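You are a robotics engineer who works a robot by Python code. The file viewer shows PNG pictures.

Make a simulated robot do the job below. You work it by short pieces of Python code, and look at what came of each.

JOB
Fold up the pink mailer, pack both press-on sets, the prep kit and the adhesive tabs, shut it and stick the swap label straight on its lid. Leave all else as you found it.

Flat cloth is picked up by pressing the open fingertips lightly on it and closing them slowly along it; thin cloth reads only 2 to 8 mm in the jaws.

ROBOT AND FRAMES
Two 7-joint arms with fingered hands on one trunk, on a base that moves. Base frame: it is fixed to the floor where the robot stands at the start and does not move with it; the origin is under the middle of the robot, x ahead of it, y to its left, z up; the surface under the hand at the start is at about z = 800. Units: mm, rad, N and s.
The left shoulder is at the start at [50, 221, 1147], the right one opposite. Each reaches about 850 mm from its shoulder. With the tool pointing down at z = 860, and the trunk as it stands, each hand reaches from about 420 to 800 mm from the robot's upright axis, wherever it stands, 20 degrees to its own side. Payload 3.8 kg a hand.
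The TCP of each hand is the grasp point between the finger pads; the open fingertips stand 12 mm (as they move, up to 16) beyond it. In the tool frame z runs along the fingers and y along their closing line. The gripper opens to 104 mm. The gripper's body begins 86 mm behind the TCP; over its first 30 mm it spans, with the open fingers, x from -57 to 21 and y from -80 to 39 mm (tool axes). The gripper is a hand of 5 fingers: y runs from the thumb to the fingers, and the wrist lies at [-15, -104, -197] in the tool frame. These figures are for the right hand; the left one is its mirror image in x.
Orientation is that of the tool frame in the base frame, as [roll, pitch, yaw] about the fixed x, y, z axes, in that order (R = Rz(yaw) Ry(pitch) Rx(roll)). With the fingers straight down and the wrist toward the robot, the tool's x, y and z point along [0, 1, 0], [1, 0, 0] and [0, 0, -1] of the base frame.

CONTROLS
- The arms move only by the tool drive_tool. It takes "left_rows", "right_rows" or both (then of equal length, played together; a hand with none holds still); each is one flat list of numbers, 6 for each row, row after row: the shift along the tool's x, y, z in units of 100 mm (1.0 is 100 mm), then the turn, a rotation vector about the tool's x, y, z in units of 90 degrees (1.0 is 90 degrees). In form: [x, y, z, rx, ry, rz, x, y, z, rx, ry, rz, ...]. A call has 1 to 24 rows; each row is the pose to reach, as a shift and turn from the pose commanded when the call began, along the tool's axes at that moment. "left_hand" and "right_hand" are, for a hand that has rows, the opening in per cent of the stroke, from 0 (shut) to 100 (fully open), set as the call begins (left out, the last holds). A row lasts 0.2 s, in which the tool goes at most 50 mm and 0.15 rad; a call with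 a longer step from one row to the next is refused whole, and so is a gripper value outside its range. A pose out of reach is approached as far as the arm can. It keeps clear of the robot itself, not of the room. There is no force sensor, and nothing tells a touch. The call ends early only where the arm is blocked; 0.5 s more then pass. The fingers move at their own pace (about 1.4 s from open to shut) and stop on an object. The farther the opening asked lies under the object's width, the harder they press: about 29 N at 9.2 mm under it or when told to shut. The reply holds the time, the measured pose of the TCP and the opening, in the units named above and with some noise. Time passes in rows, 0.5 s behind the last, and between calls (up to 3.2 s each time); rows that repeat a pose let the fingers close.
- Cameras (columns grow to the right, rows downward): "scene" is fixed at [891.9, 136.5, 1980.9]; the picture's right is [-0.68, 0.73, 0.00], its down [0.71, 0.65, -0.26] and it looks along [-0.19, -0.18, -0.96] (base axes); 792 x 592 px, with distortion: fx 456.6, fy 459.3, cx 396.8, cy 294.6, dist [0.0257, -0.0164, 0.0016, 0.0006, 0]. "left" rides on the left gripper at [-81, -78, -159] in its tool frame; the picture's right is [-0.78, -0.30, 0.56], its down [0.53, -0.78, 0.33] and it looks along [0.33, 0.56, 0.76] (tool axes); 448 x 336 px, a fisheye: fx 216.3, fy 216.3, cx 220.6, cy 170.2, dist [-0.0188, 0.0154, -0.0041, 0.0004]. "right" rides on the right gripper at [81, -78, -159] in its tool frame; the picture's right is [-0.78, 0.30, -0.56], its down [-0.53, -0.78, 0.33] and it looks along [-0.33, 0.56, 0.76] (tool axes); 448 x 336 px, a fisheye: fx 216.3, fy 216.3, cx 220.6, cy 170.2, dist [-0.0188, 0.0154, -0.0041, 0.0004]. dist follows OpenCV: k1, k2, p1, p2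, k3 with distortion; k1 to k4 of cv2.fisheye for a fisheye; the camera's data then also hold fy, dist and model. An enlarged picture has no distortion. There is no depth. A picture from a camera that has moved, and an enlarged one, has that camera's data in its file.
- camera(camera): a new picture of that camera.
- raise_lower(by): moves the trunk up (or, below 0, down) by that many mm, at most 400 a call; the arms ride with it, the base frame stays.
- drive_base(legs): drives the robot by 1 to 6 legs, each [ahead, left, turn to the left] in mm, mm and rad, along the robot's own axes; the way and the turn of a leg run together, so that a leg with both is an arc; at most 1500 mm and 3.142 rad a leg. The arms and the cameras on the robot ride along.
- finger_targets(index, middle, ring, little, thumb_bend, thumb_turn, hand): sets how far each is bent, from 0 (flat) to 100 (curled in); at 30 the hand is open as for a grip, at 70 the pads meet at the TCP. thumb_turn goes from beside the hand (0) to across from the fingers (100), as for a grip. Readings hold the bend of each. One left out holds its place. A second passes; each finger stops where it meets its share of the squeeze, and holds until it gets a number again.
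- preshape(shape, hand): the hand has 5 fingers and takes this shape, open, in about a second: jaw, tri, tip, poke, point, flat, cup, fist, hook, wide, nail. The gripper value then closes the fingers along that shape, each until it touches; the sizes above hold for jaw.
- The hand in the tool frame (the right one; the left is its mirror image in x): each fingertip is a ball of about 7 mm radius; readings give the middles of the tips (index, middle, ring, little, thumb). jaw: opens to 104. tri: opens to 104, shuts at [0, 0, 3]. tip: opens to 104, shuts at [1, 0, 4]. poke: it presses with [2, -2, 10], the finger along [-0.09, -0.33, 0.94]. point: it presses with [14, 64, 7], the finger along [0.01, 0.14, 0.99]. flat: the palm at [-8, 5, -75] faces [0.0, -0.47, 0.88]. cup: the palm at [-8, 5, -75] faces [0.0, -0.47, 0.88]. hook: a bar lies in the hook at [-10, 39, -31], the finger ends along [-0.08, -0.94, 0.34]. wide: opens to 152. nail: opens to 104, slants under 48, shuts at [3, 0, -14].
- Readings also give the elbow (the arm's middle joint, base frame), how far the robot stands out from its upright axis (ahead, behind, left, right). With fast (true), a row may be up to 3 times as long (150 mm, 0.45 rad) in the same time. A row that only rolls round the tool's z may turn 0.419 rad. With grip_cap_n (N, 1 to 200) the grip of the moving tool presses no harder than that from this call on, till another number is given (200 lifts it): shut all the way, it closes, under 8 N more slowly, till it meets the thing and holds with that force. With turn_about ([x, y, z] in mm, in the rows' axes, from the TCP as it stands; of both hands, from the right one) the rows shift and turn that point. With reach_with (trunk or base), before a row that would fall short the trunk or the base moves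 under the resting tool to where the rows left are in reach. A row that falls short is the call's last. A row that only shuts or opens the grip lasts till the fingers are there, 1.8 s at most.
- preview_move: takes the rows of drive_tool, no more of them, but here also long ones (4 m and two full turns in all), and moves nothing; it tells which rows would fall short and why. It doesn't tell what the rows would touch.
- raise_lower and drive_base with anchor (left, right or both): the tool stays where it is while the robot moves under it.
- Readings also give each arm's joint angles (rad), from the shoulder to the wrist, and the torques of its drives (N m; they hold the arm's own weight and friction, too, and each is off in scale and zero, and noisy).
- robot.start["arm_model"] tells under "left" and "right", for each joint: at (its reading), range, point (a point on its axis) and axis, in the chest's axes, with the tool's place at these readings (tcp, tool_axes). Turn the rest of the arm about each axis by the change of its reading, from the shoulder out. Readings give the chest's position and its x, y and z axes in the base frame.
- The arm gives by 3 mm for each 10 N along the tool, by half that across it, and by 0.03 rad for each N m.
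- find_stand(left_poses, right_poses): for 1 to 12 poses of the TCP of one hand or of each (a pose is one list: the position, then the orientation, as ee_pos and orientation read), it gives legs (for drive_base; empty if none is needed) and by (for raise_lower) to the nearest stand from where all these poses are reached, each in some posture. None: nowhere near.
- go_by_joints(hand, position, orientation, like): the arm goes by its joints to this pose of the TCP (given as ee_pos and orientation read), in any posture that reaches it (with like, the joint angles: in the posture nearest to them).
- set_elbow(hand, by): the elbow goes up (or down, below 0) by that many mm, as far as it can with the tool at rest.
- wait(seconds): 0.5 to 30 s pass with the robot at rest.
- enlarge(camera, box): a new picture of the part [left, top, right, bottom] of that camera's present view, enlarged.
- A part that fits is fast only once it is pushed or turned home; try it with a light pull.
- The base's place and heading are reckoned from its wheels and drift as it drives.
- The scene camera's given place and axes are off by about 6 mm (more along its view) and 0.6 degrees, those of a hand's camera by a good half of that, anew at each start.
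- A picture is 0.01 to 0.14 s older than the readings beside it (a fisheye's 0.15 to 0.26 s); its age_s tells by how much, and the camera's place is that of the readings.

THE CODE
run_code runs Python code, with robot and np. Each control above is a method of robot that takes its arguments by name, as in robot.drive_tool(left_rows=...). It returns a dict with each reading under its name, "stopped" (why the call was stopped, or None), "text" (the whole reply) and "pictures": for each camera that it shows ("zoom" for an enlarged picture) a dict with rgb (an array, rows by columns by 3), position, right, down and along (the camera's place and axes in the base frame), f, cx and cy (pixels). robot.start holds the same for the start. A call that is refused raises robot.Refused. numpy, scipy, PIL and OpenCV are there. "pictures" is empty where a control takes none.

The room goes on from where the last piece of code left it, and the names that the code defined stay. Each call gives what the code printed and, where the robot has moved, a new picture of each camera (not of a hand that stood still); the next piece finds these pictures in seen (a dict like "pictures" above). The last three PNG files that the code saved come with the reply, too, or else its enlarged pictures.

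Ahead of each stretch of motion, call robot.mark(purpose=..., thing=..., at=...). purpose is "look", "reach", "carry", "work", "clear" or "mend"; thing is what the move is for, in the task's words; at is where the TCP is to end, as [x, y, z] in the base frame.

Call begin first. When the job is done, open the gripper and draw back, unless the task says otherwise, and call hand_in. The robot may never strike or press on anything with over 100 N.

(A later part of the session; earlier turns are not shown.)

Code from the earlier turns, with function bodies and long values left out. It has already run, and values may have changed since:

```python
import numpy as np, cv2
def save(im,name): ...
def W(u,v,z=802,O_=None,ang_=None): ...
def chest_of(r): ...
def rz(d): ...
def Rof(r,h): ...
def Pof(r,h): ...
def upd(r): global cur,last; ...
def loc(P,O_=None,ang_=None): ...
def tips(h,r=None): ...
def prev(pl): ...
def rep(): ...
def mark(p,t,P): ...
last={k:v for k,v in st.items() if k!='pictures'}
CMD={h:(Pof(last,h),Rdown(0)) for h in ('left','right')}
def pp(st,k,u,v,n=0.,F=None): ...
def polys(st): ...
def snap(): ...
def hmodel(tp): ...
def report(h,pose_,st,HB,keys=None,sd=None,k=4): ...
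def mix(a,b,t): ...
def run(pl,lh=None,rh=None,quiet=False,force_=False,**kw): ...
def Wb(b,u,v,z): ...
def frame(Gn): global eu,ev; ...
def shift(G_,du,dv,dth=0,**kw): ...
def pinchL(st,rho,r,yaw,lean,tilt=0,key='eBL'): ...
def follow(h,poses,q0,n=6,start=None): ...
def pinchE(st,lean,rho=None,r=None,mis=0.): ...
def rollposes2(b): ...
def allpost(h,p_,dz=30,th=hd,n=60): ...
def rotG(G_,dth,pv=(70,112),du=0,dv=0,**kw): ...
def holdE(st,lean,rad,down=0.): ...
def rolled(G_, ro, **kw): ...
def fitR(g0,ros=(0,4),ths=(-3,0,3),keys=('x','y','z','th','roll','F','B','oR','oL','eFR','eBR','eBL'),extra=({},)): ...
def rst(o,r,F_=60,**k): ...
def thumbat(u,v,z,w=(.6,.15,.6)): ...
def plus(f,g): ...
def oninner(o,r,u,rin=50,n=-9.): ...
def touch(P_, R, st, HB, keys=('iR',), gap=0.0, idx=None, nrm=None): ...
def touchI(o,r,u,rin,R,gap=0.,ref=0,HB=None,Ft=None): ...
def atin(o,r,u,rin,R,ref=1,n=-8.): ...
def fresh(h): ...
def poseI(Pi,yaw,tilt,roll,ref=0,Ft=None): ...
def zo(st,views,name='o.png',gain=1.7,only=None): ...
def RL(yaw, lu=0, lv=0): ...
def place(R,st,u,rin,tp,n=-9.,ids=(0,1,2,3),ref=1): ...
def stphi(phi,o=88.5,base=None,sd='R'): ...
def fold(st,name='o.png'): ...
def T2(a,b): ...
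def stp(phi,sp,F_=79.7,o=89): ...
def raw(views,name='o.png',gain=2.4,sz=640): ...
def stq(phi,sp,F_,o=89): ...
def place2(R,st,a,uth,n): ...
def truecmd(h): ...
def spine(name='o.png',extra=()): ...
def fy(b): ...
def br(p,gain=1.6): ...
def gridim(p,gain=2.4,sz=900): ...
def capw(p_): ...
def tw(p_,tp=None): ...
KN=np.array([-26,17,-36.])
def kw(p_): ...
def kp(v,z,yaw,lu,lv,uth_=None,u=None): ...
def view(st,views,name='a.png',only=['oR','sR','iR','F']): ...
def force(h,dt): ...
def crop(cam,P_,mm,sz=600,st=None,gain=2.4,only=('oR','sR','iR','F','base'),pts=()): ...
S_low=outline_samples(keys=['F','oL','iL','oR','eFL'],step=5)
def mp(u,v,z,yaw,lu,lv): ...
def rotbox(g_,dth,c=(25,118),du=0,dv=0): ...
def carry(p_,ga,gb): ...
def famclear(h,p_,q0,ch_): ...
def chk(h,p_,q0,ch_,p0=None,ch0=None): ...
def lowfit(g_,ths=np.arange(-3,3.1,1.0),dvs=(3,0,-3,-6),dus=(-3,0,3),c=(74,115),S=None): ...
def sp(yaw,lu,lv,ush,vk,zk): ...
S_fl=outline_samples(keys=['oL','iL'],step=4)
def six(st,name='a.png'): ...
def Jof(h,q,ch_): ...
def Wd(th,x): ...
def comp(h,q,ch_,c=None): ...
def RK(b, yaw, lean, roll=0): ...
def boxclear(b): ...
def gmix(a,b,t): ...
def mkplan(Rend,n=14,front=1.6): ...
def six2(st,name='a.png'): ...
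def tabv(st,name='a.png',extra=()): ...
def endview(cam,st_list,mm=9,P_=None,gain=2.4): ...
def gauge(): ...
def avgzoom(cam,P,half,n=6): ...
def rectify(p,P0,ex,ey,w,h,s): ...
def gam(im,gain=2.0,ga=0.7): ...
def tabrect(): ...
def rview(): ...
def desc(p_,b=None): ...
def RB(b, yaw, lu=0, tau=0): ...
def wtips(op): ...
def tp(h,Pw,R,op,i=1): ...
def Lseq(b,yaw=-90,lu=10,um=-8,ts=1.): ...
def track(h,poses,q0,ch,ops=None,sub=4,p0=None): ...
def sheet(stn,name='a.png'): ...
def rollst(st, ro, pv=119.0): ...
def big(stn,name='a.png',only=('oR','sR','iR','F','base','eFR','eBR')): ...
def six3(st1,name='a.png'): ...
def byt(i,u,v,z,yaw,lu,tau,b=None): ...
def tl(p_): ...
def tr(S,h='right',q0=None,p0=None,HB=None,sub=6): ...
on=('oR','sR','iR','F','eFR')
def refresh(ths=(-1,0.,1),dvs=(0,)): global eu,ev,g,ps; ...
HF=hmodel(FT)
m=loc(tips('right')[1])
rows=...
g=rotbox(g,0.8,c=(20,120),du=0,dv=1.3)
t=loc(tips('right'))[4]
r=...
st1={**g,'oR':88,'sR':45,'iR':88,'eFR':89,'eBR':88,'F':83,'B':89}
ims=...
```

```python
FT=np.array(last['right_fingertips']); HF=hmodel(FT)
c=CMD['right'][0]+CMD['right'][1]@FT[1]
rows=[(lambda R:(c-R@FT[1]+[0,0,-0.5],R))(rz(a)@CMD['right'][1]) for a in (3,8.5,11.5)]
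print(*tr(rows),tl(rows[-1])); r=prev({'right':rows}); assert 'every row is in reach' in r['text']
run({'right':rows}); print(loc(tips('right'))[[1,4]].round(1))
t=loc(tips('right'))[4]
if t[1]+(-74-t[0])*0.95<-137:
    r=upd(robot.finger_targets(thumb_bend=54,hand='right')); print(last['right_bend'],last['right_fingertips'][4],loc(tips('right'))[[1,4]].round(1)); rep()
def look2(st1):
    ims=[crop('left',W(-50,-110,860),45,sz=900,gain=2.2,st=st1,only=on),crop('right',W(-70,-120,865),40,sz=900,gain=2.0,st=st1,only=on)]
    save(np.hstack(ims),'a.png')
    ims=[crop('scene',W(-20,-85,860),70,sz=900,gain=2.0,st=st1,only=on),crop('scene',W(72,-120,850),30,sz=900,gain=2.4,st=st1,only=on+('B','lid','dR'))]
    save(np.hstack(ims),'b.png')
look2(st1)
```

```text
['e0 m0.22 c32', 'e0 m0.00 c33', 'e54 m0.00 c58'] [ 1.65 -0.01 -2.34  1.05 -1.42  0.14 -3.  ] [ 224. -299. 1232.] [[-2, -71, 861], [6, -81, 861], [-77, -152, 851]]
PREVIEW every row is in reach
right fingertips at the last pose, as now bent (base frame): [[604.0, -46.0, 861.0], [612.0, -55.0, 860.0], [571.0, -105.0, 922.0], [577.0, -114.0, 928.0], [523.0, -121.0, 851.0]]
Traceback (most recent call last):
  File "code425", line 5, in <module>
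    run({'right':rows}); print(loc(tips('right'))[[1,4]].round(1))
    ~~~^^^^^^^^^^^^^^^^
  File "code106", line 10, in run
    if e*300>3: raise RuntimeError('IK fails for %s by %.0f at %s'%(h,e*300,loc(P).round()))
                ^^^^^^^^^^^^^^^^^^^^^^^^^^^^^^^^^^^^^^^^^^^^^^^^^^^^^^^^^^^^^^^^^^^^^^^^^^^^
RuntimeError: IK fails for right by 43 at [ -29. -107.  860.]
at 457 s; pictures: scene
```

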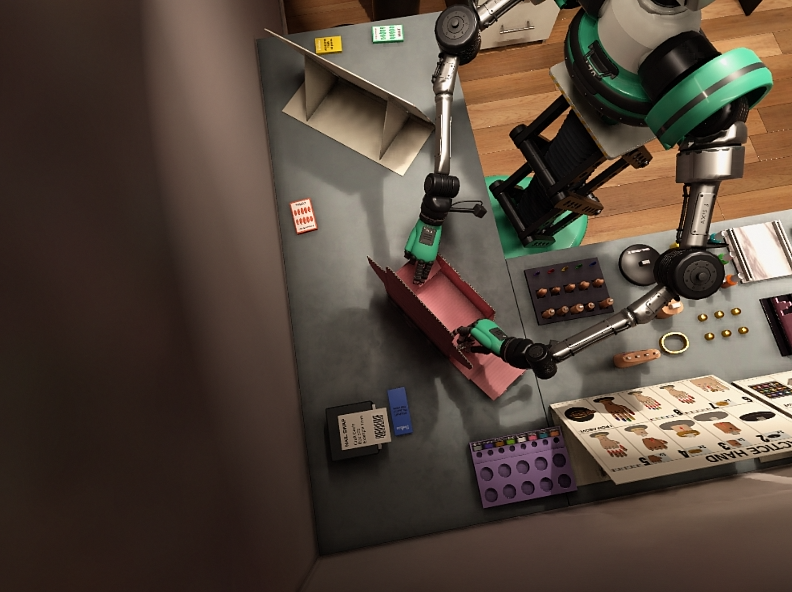

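```python
ch=chest_of(last); m=loc(c); print(m,desc(CMD['right']))
for y,l,t in [(42,12,0),(42,15,0),(42,18,0),(42,15,-5),(42,15,5),(44,18,0),(44,20,0),(40,13,0)]:
    p_=byt(1,m[0],m[1],m[2]-0.5,y,l,t); print(y,l,t,*tr([p_]),tl(p_)[2])
```

```text
[  6.37 -80.96 861.08] ([-34.0, -99.0, 860.0], 'y', [0.83, 0.55, 0.14], 'z', [0.17, -0.01, -0.98])
42 12 0 ['e0 m0.03 c28'] [ 1.3   0.12 -1.74  1.1  -2.05  0.46 -2.97] [ 200. -320. 1147.] [-80, -148, 849]
42 15 0 ['e0 m0.15 c28'] [ 1.29  0.14 -1.75  1.14 -2.2   0.42 -2.86] [ 197. -325. 1143.] [-79, -148, 845]
42 18 0 ['e0 m0.25 c28'] [ 1.26  0.16 -1.73  1.17 -2.36  0.41 -2.75] [ 192. -329. 1136.] [-78, -148, 840]
42 15 -5 ['e0 m0.02 c19'] [ 1.28  0.16 -1.76  1.12 -2.03  0.32 -2.99] [ 193. -330. 1141.] [-78, -149, 839]
42 15 5 ['e0 m0.22 c34'] [ 1.3   0.11 -1.75  1.15 -2.29  0.52 -2.78] [ 201. -317. 1147.] [-81, -148, 850]
44 18 0 ['e0 m0.17 c26'] [ 1.28  0.16 -1.76  1.16 -2.28  0.38 -2.83] [ 194. -329. 1141.] [-76, -151, 841]
44 20 0 ['e0 m0.24 c26'] [ 1.26  0.17 -1.74  1.17 -2.39  0.37 -2.76] [ 190. -331. 1135.] [-75, -151, 838]
40 13 0 ['e0 m0.16 c30'] [ 1.29  0.13 -1.73  1.13 -2.18  0.46 -2.84] [ 198. -322. 1144.] [-82, -145, 847]
at 457 s; pictures: none, as the robot has not moved
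```

```python
pe=byt(1,m[0],m[1],m[2]-0.5,43,17,4)
rows=[(lambda R:(Wb(g,*m)-R@FT[1]+[0,0,-0.5],R))(mix(CMD['right'],pe,t)[1]) for t in (.25,.72,1)]
run({'right':rows}); print(loc(tips('right'))[[1,4]].round(1))
t=loc(tips('right'))[4]
if t[1]+(-74-t[0])*0.95<-137:
    r=upd(robot.finger_targets(thumb_bend=52,hand='right')); print(last['right_bend'],last['right_fingertips'][4],loc(tips('right'))[[1,4]].round(1)); rep()
def look2(st1):
    ims=[crop('left',W(-50,-110,860),45,sz=900,gain=2.2,st=st1,only=on),crop('right',W(-70,-120,865),40,sz=900,gain=2.0,st=st1,only=on)]
    save(np.hstack(ims),'a.png')
    ims=[crop('scene',W(-20,-85,860),70,sz=900,gain=2.0,st=st1,only=on),crop('scene',W(72,-120,850),30,sz=900,gain=2.4,st=st1,only=on+('B','lid','dR'))]
    save(np.hstack(ims),'b.png')
look2(st1)
```

```text
L loc [ 17.9 126.2 833.2] dev [-0.7  0.   0.6] drot [-0.   0.1 -0.1] open 0.0 q [ 0.7   0.99 -0.87  1.11  2.08 -0.97 -2.24] elb [ 302.  369. 1114.]
R loc [ -30.7 -105.9  857.2] dev [-0.3 -0.5 -0. ] drot [ 0.1 -0.1  0.1] open 96.0 q [ 1.29  0.13 -1.75  1.17 -2.35  0.48 -2.76] elb [ 196. -324. 1142.]
  sign clr 33 chest [-14.3, 5.5, 1245.9] t 458.0 stopped None
[[   8.9  -81.4  860.2]
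 [ -78.9 -149.8  846.3]]
[41.0, 40.0, 100.0, 100.0, 51.0, 98.0] [3.6, -31.0, 2.7] [[  10.4  -76.7  866.2]
 [ -51.5 -121.9  852.7]]
L loc [ 18.  126.5 832.9] dev [-0.6  0.3  0.3] drot [-0.2  0.1  0.1] open 0.0 q [ 0.7   0.99 -0.87  1.11  2.08 -0.96 -2.24] elb [ 302.  369. 1114.]
R loc [ -28.1 -103.2  861.8] dev [2.3 2.2 4.6] drot [ 0.4 -0.7  0.3] open 61.3 q [ 1.29  0.13 -1.75  1.17 -2.36  0.47 -2.76] elb [ 196. -324. 1142.]
  sign clr 33 chest [-14.5, 6.0, 1246.0] t 459.4 stopped None
at 459 s; pictures: scene, right, a.png, b.png
```

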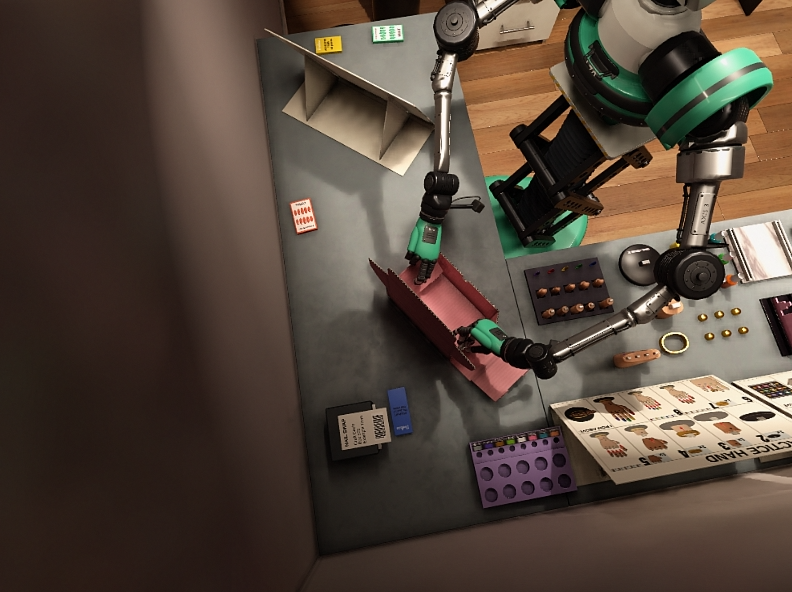

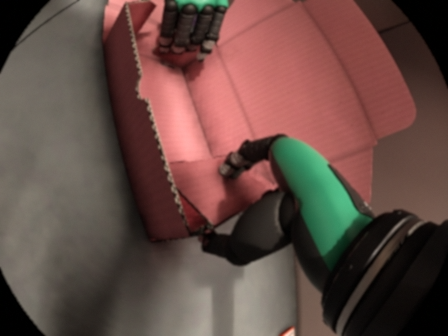

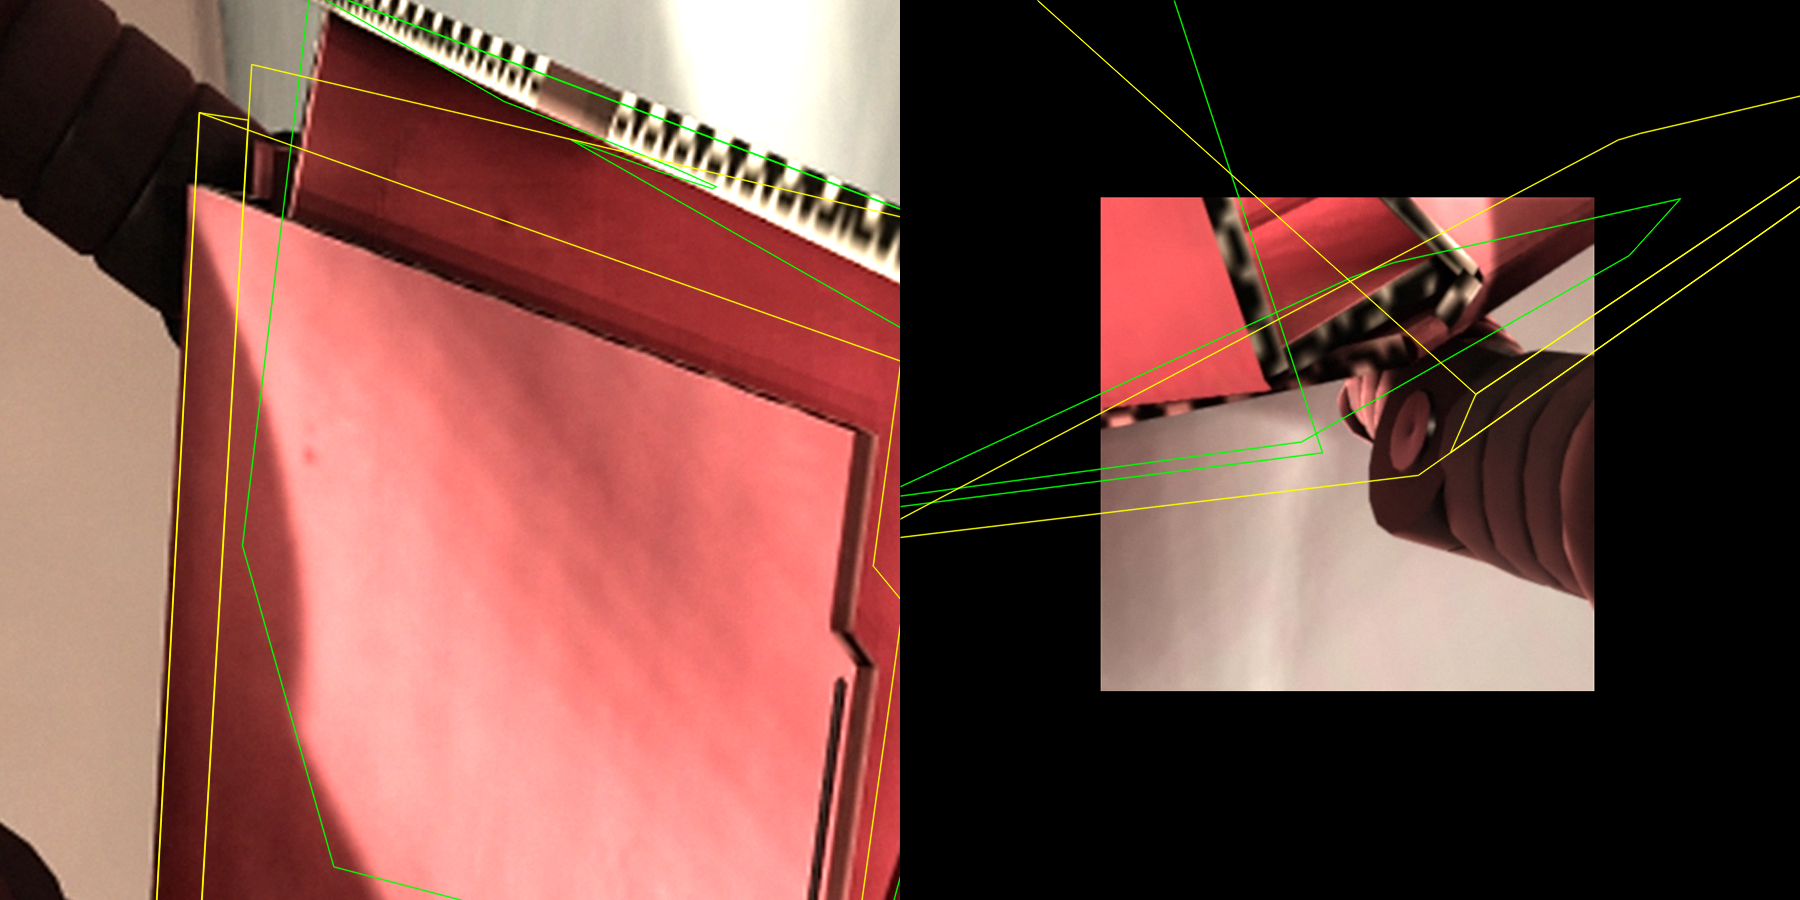

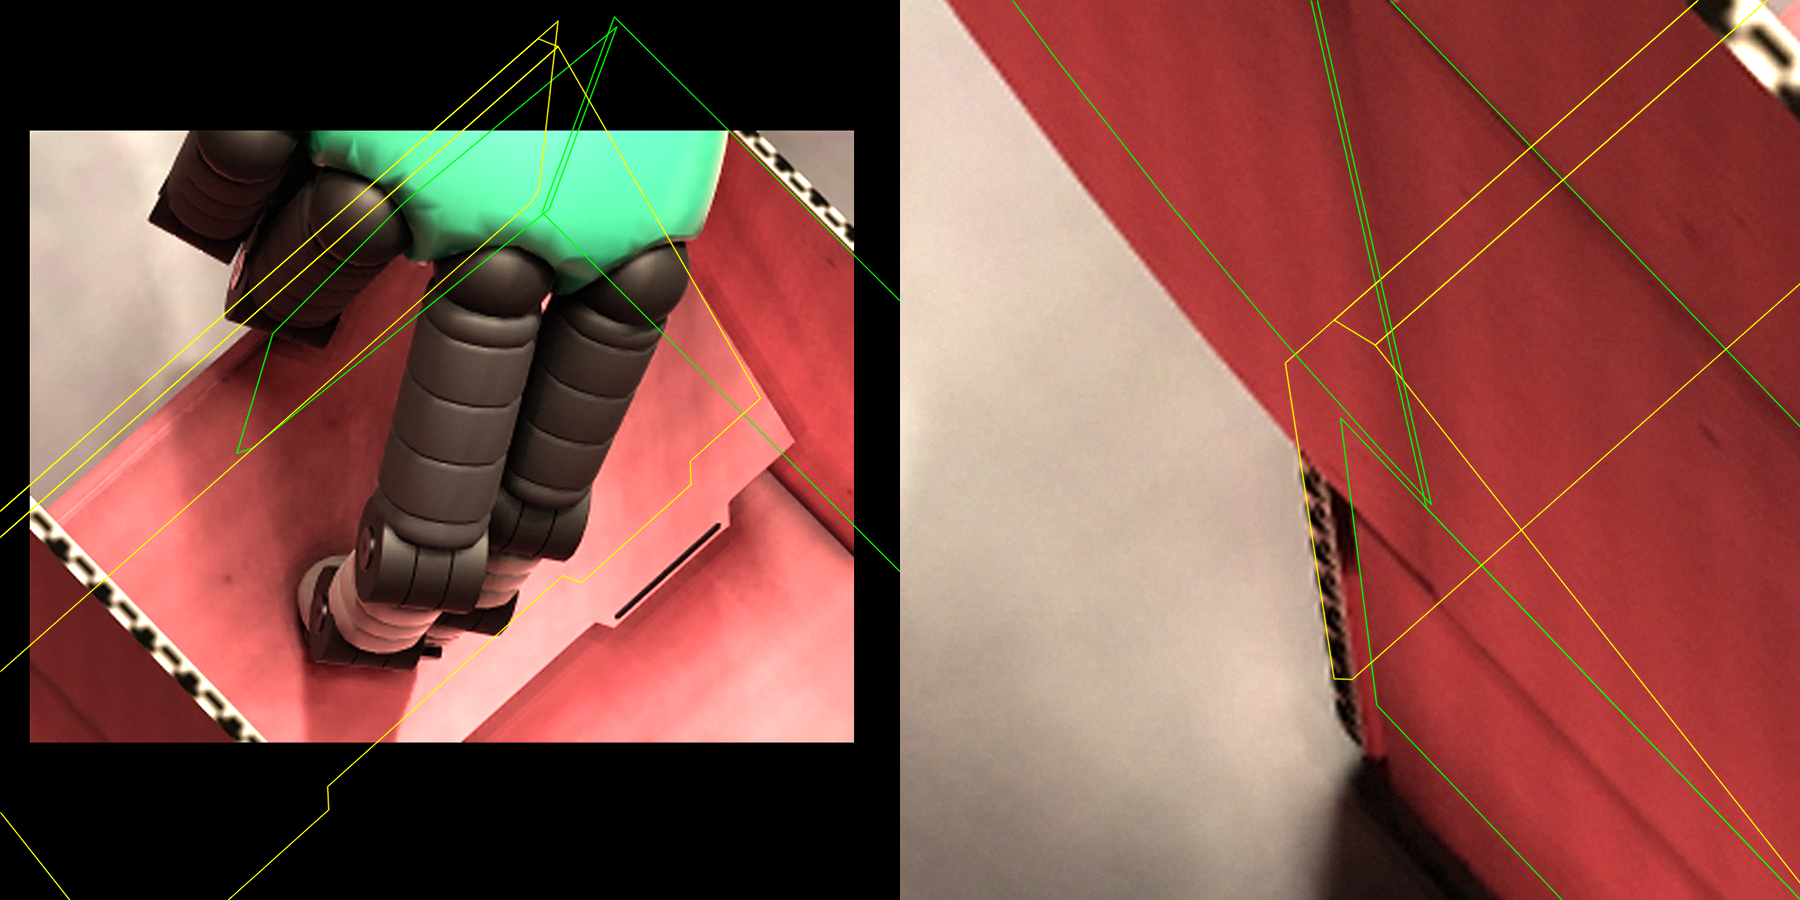

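```python
print(len(S_fl),set(k for k,_,_ in S_fl),len(S_low),set(k for k,_,_ in S_low))
def pick(cam,P_,mm,sz=600):
    pass
# manual solve from features
def projcrop(cam,P_,mm,sz):
    return None
g1=rotbox(g,0.7,c=(20,120),du=0.5,dv=4.0)
st1={**g1,'oR':90,'sR':22,'iR':105,'eFR':90,'eBR':90,'F':77,'B':89}
def six4(st1,name='a.png'):
    o2=('oR','sR','iR','F','eFR','base','oL','iL')
    ims=[crop('scene',pp(st1,'base',74,-118),25,sz=600,gain=2.4,st=st1,only=o2),crop('scene',pp(st1,'iR',-45,-270),25,sz=600,gain=1.6,st=st1,only=o2),crop('scene',pp(st1,'F',-147,0),25,sz=600,gain=2,st=st1,only=o2),
     crop('right',pp(st1,'base',-74,-116),22,sz=600,gain=2,st=st1,only=o2),crop('right',pp(st1,'sR',-72,-195),18,sz=600,gain=2.4,st=st1,only=o2),crop('right',pp(st1,'base',-74,118),30,sz=600,gain=1.6,st=st1,only=o2)]
    save(np.vstack([np.hstack(ims[:3]),np.hstack(ims[3:])]),name)
six4(st1)
```

```text
136 {'oL', 'iL'} 274 {'iL', 'eFL', 'F', 'oL', 'oR'}
at 459 s; pictures: a.png
```

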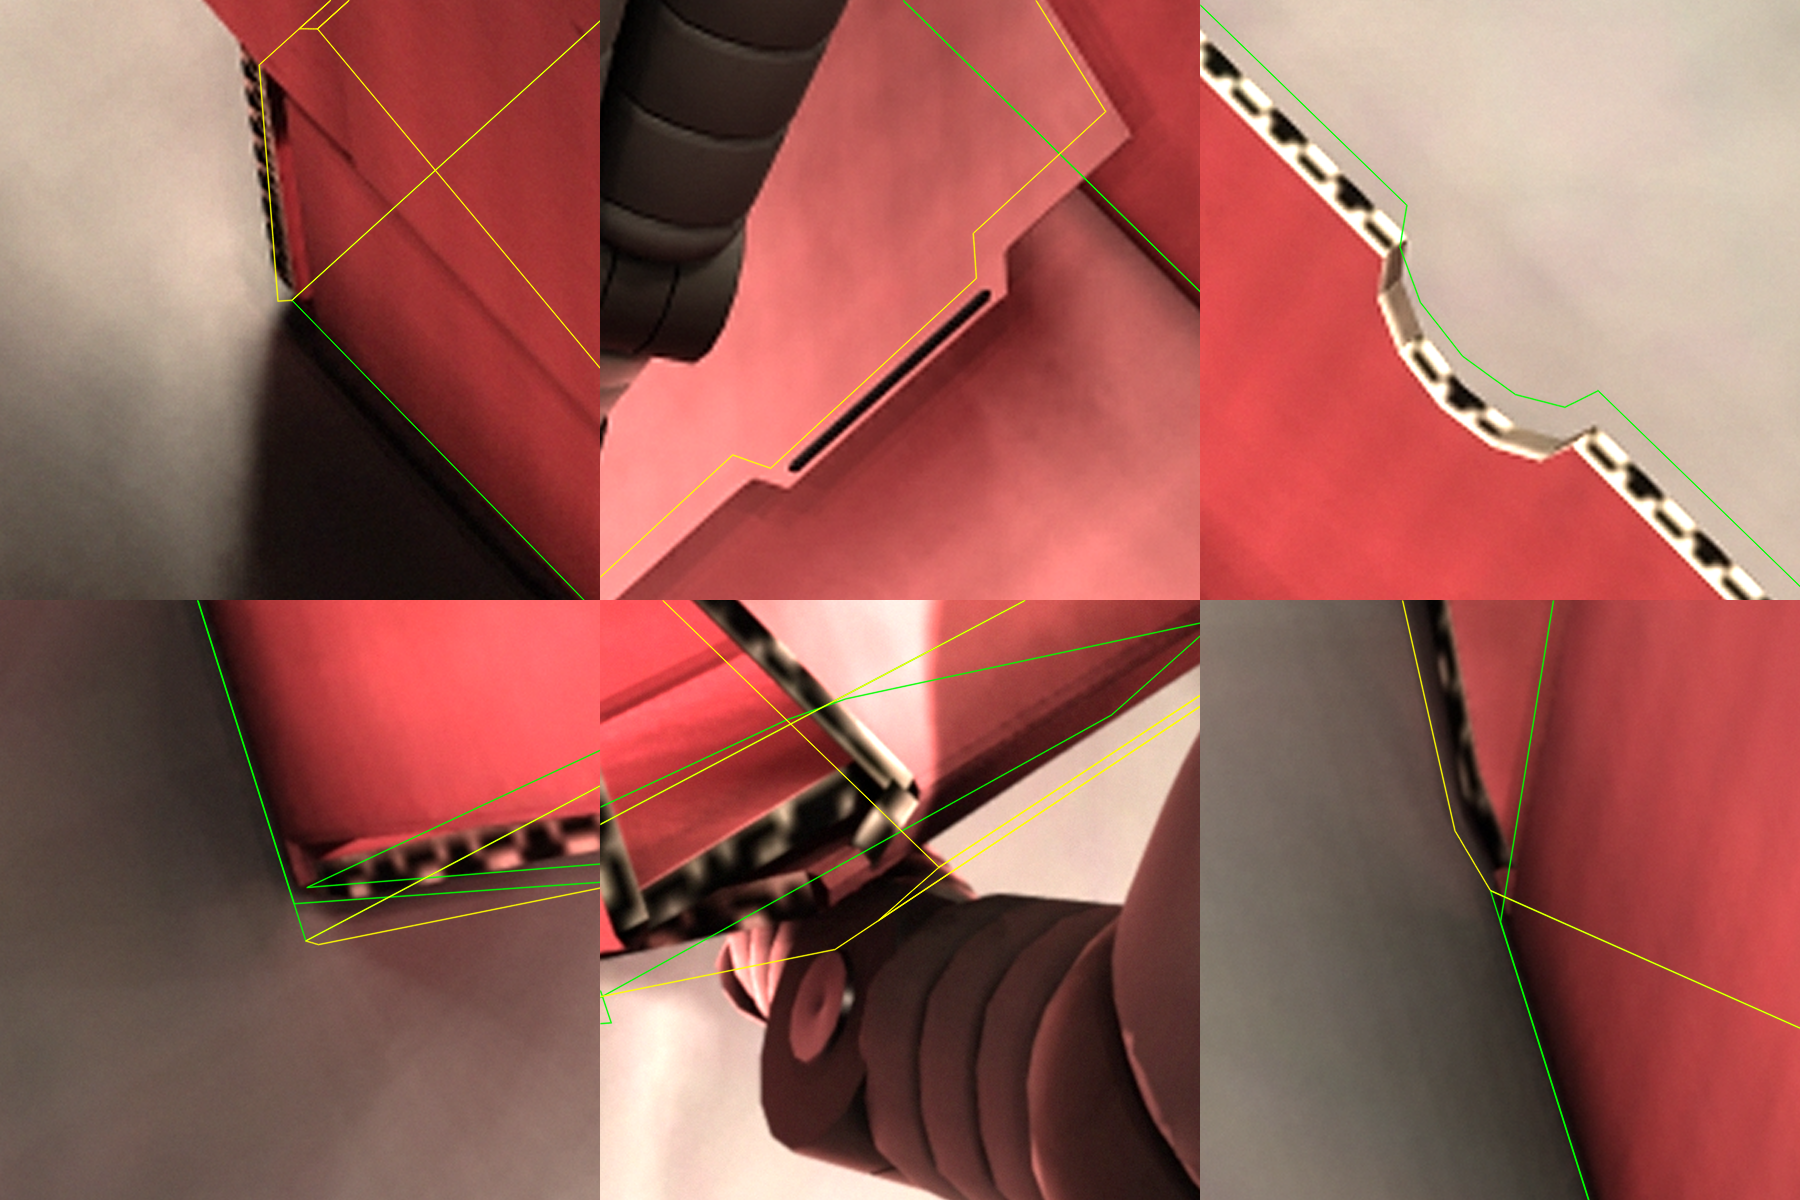

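```python
import inspect
S=snap()
print(type(S), S.keys() if isinstance(S,dict) else None)
rep()
from PIL import Image
for c in ['scene','left','right']:
    p=robot.camera(camera=c)['pictures'][c]
    Image.fromarray(p['rgb']).resize((p['rgb'].shape[1]*2,p['rgb'].shape[0]*2),Image.LANCZOS).save(f'/tmp/v_{c}.png')
```

```text
<class 'NoneType'> None
L loc [ 18.  126.5 832.9] dev [-0.6  0.3  0.3] drot [-0.2  0.1  0.1] open 0.0 q [ 0.7   0.99 -0.87  1.11  2.08 -0.96 -2.24] elb [ 302.  369. 1114.]
R loc [ -28.1 -103.2  861.8] dev [2.3 2.2 4.6] drot [ 0.4 -0.7  0.3] open 61.3 q [ 1.29  0.13 -1.75  1.17 -2.36  0.47 -2.76] elb [ 196. -324. 1142.]
  sign clr 33 chest [-14.5, 6.0, 1246.0] t 459.4 stopped None
at 459 s; pictures: v_scene.png, v_left.png, v_right.png
```

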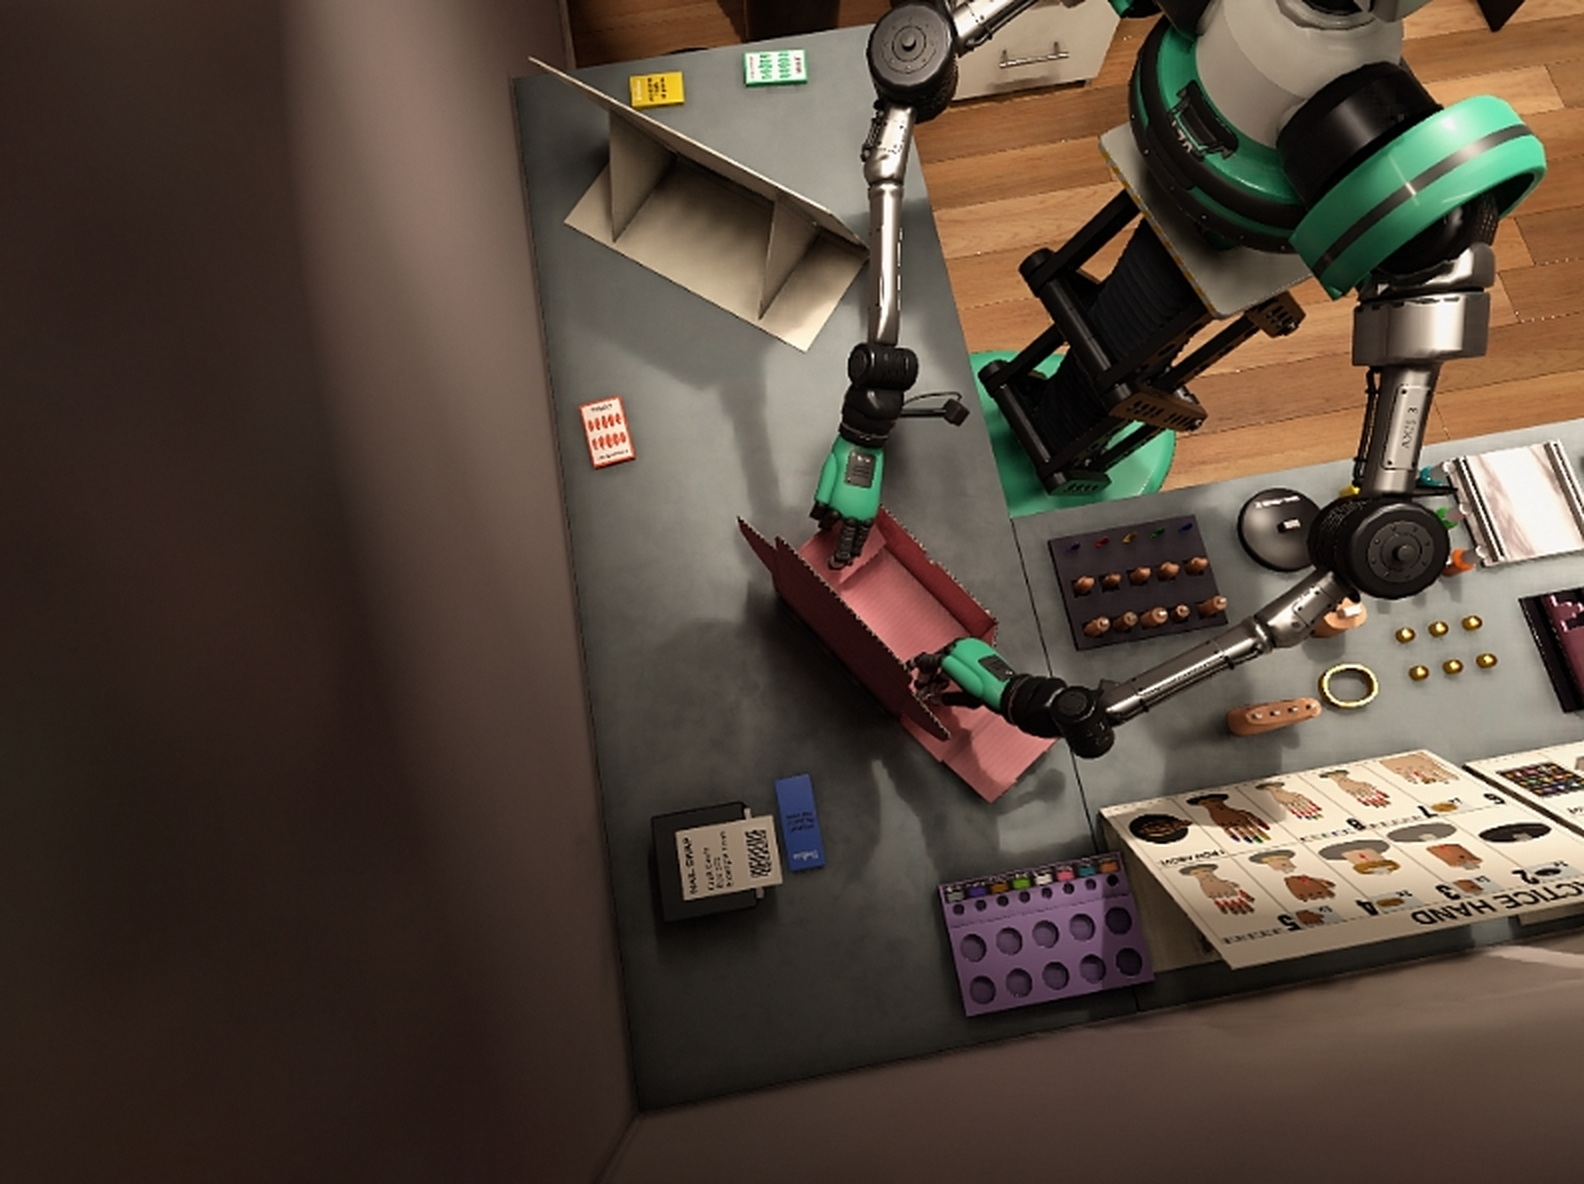

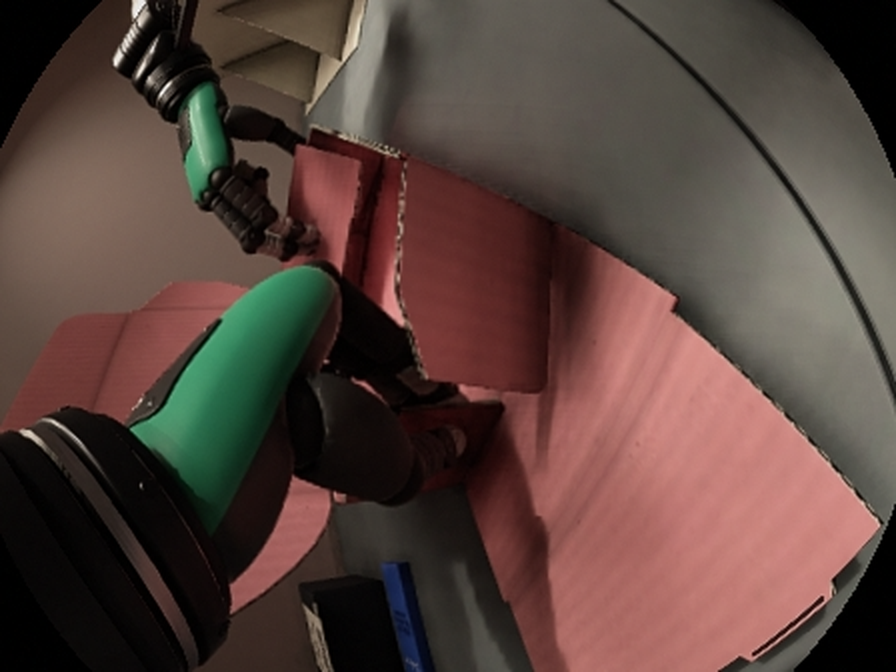

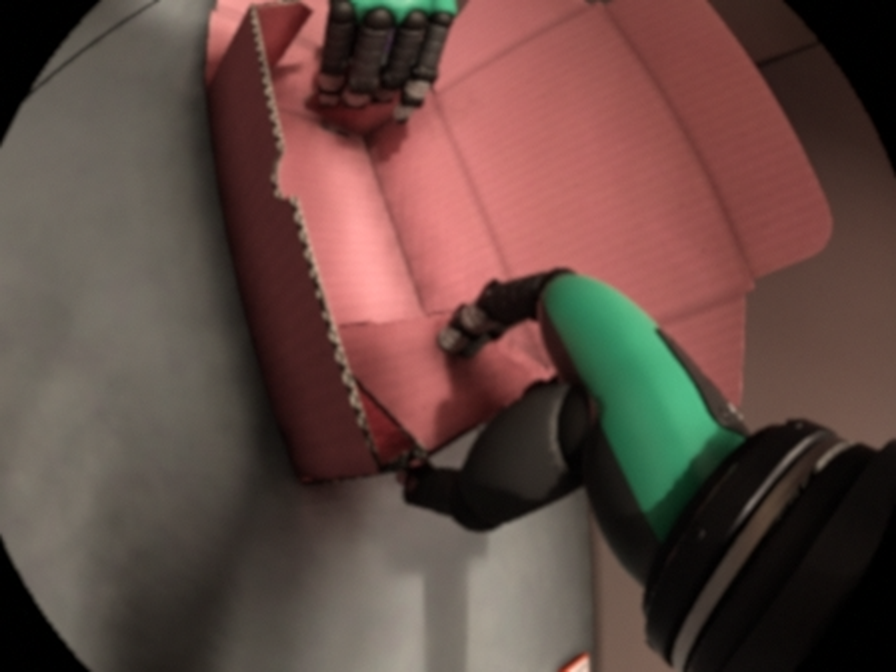

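```python
r=robot.enlarge(camera='left',box=[360,280,430,335])
Image.fromarray(r['pictures']['zoom']['rgb']).save('/tmp/z1.png')
print(r['pictures']['zoom']['rgb'].shape)
r=robot.enlarge(camera='right',box=[125,20,225,95])
Image.fromarray(r['pictures']['zoom']['rgb']).save('/tmp/z2.png')
r=robot.enlarge(camera='left',box=[130,50,230,150])
Image.fromarray(r['pictures']['zoom']['rgb']).save('/tmp/z3.png')
```

```text
(448, 448, 3)
at 459 s; pictures: z1.png, z2.png, z3.png
```

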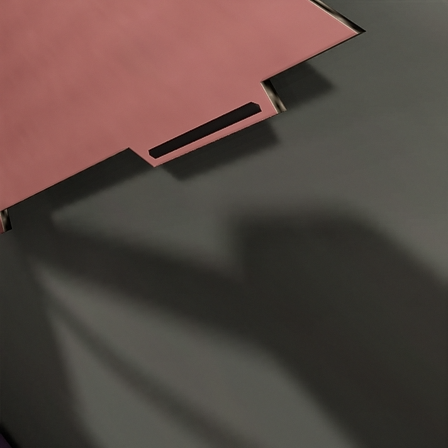

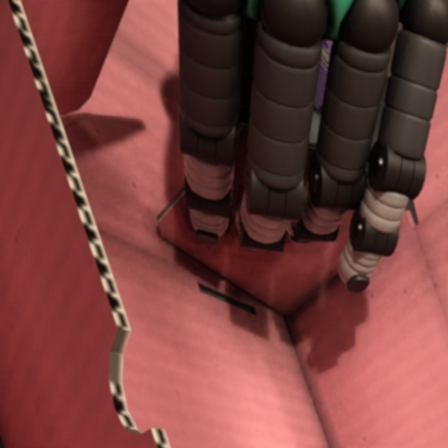

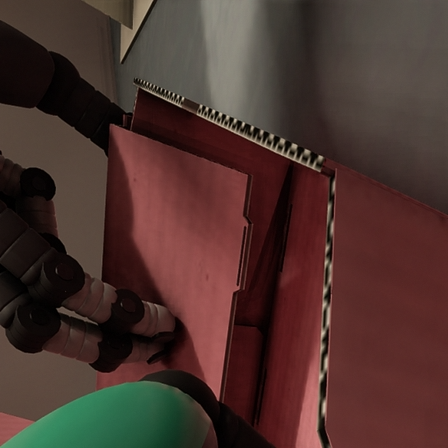

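```python
import cv2
def enl(cam,box,n=4):
    ims=[robot.enlarge(camera=cam,box=box)['pictures']['zoom'] for _ in range(n)]
    p=dict(ims[0]); p['rgb']=np.mean([i['rgb'].astype(float) for i in ims],0).astype(np.uint8)
    return p
def g_(im,gain=1.0,gm=1.8):
    return (255*np.clip(im/255.*gain,0,1)**(1/gm)).astype(np.uint8)
a=enl('left',[372,292,422,334]); b=enl('left',[172,80,212,120]); c=enl('right',[160,55,200,95])
out=np.hstack([cv2.resize(g_(x['rgb'],1.2,1.5),(620,620),interpolation=cv2.INTER_CUBIC) for x in (a,b,c)])
Image.fromarray(out).save('/tmp/z1.png')
```

```text
at 459 s; pictures: z1.png
```

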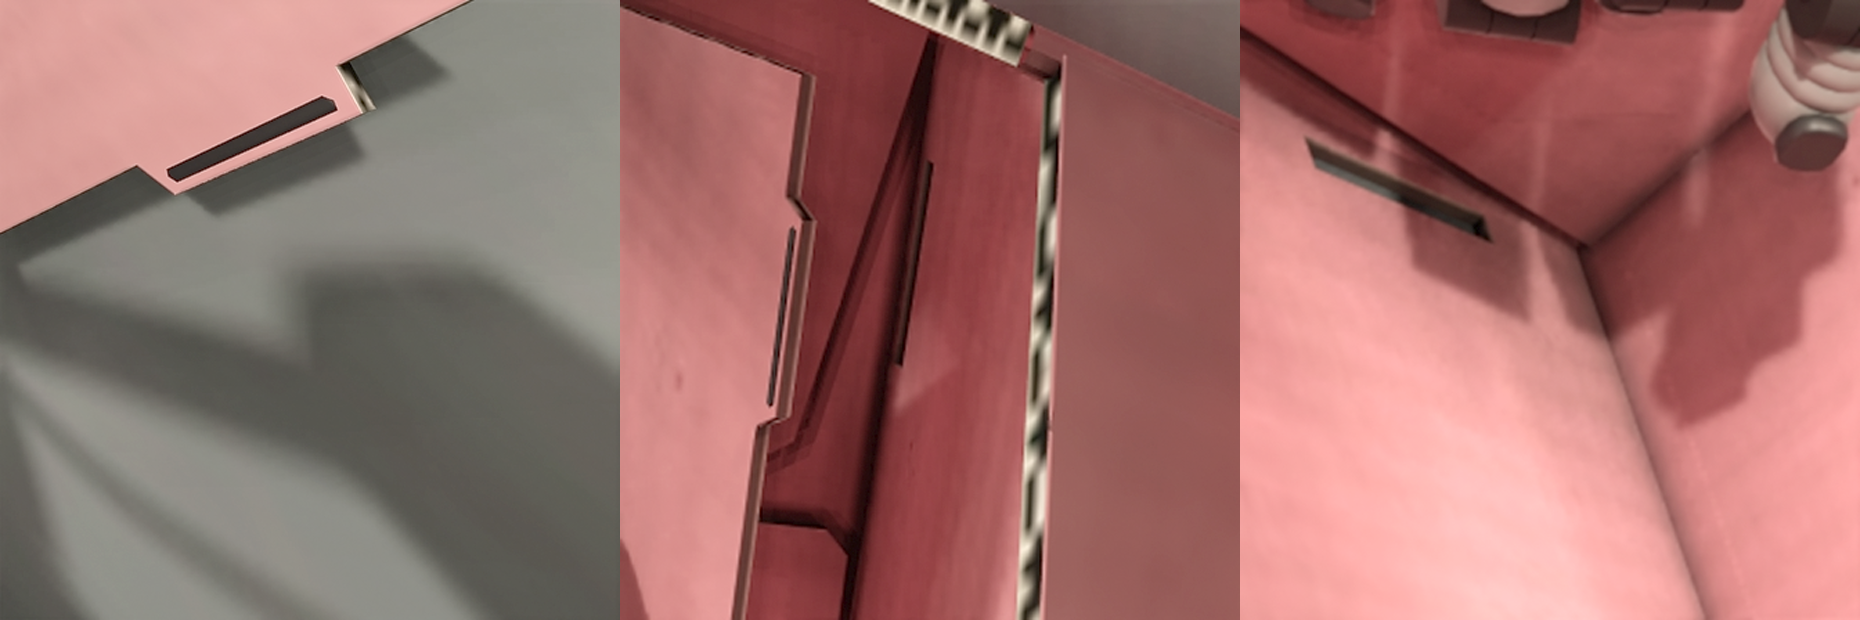

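```python
g_old=dict(g)
g=rotbox(g_old,0.7,c=(20,120),du=0.8,dv=5.0)
g.update(oR=90,sR=33,iR=92,F=78,B=89,eFR=90,eBR=90,eBL=90,eFL=58); g.pop('rR',None)
frame(g); print(g)
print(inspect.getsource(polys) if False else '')
o2=('oR','sR','iR','F','eFR','base','oL','iL','B')
ims=[crop('scene',pp(g,'base',74,-118),25,sz=600,gain=2.4,st=g,only=o2),crop('scene',pp(g,'base',-74,118),40,sz=600,gain=1.6,st=g,only=o2),crop('scene',W(60,260,810),40,sz=600,gain=1.6,st=g,only=o2),
 crop('right',pp(g,'base',-74,-116),25,sz=600,gain=2,st=g,only=o2),crop('right',W(-72,-115,875),25,sz=600,gain=2.4,st=g,only=o2),crop('left',W(-55,-100,850),50,sz=600,gain=2,st=g,only=o2)]
save(np.vstack([np.hstack(ims[:3]),np.hstack(ims[3:])]),'a.png')
rep()
```

```text
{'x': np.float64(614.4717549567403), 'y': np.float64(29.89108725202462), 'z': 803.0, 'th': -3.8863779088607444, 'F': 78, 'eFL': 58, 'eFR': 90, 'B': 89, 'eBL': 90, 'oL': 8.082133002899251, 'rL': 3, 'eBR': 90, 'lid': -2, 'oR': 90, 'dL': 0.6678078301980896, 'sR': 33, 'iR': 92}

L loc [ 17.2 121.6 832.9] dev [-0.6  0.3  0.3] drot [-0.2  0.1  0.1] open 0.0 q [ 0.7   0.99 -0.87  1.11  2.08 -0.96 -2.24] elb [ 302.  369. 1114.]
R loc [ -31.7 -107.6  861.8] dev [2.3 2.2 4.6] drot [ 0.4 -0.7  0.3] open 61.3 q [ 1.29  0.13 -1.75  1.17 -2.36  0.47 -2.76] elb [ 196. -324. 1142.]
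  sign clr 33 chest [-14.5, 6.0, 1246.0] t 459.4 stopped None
at 459 s; pictures: a.png
```

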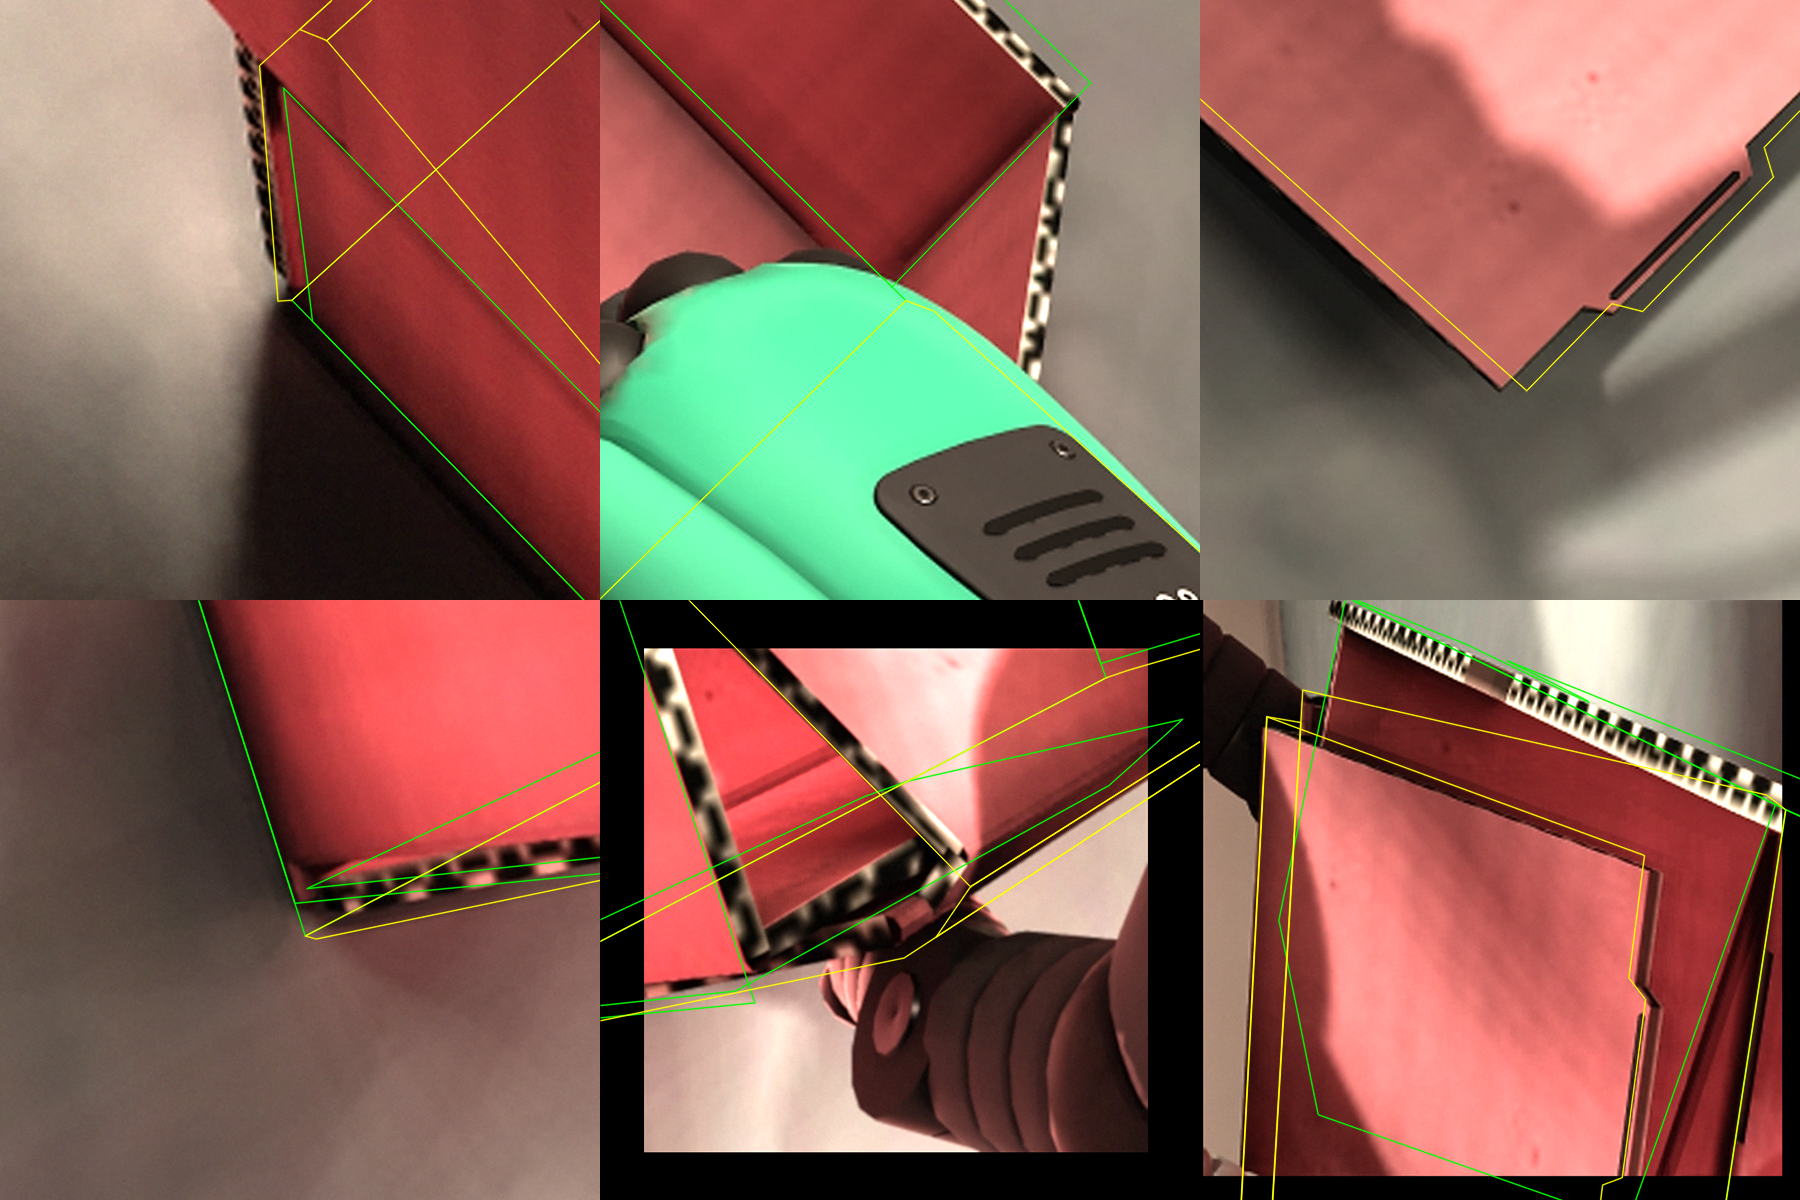

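```python
print(kw((Pof(last,'right'),Rof(last,'right'))).round(1), kw(CMD['right']).round(1))
mark('mend','pink mailer: right side wall',CMD['right'][0])
r=upd(robot.finger_targets(index=15,middle=15,hand='right')); rep()
print(np.array(r['right_fingertips']).round(1)); print(loc(tips('right')).round())
print('KN',kw((Pof(last,'right'),Rof(last,'right'))).round(1))
st1=dict(g,sR=38,iR=70)
ims=[crop('right',W(-72,-115,875),25,sz=600,gain=2.4,st=st1,only=o2),crop('left',W(-45,-100,865),50,sz=600,gain=2,st=st1,only=o2,pts=[Pof(last,'right')+Rof(last,'right')@KN]),crop('scene',W(-20,-100,870),70,sz=600,gain=2,st=st1,only=o2)]
save(np.hstack(ims),'a.png')
```

```text
[ -14.  -112.9  905.6] [ -15.8 -114.9  900.9]
L loc [ 17.4 121.5 833. ] dev [-0.4  0.2  0.4] drot [-0.2  0.1  0. ] open 0.0 q [ 0.7   0.99 -0.87  1.11  2.08 -0.96 -2.24] elb [ 302.  369. 1114.]
R loc [ -33.7 -108.5  855.8] dev [ 0.3  1.2 -1.4] drot [ 0.1 -0.1 -0. ] open 92.4 q [ 1.29  0.13 -1.75  1.16 -2.35  0.48 -2.76] elb [ 200. -321. 1145.]
  sign clr 33 chest [-14.1, 5.6, 1245.9] t 460.8 stopped None
[[  8.7  75.1  -5.1]
 [-10.1  84.4  -3.2]
 [-25.2 -10.7 -61.8]
 [-36.4 -10.6 -66.5]
 [  0.  -31.4   3. ]]
[[  14.  -51.  871.]
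 [  33.  -59.  876.]
 [ -44. -130.  919.]
 [ -38. -138.  926.]
 [ -55. -130.  848.]]
KN [ -15.6 -113.7  899.5]
at 461 s; pictures: scene, right, a.png
```

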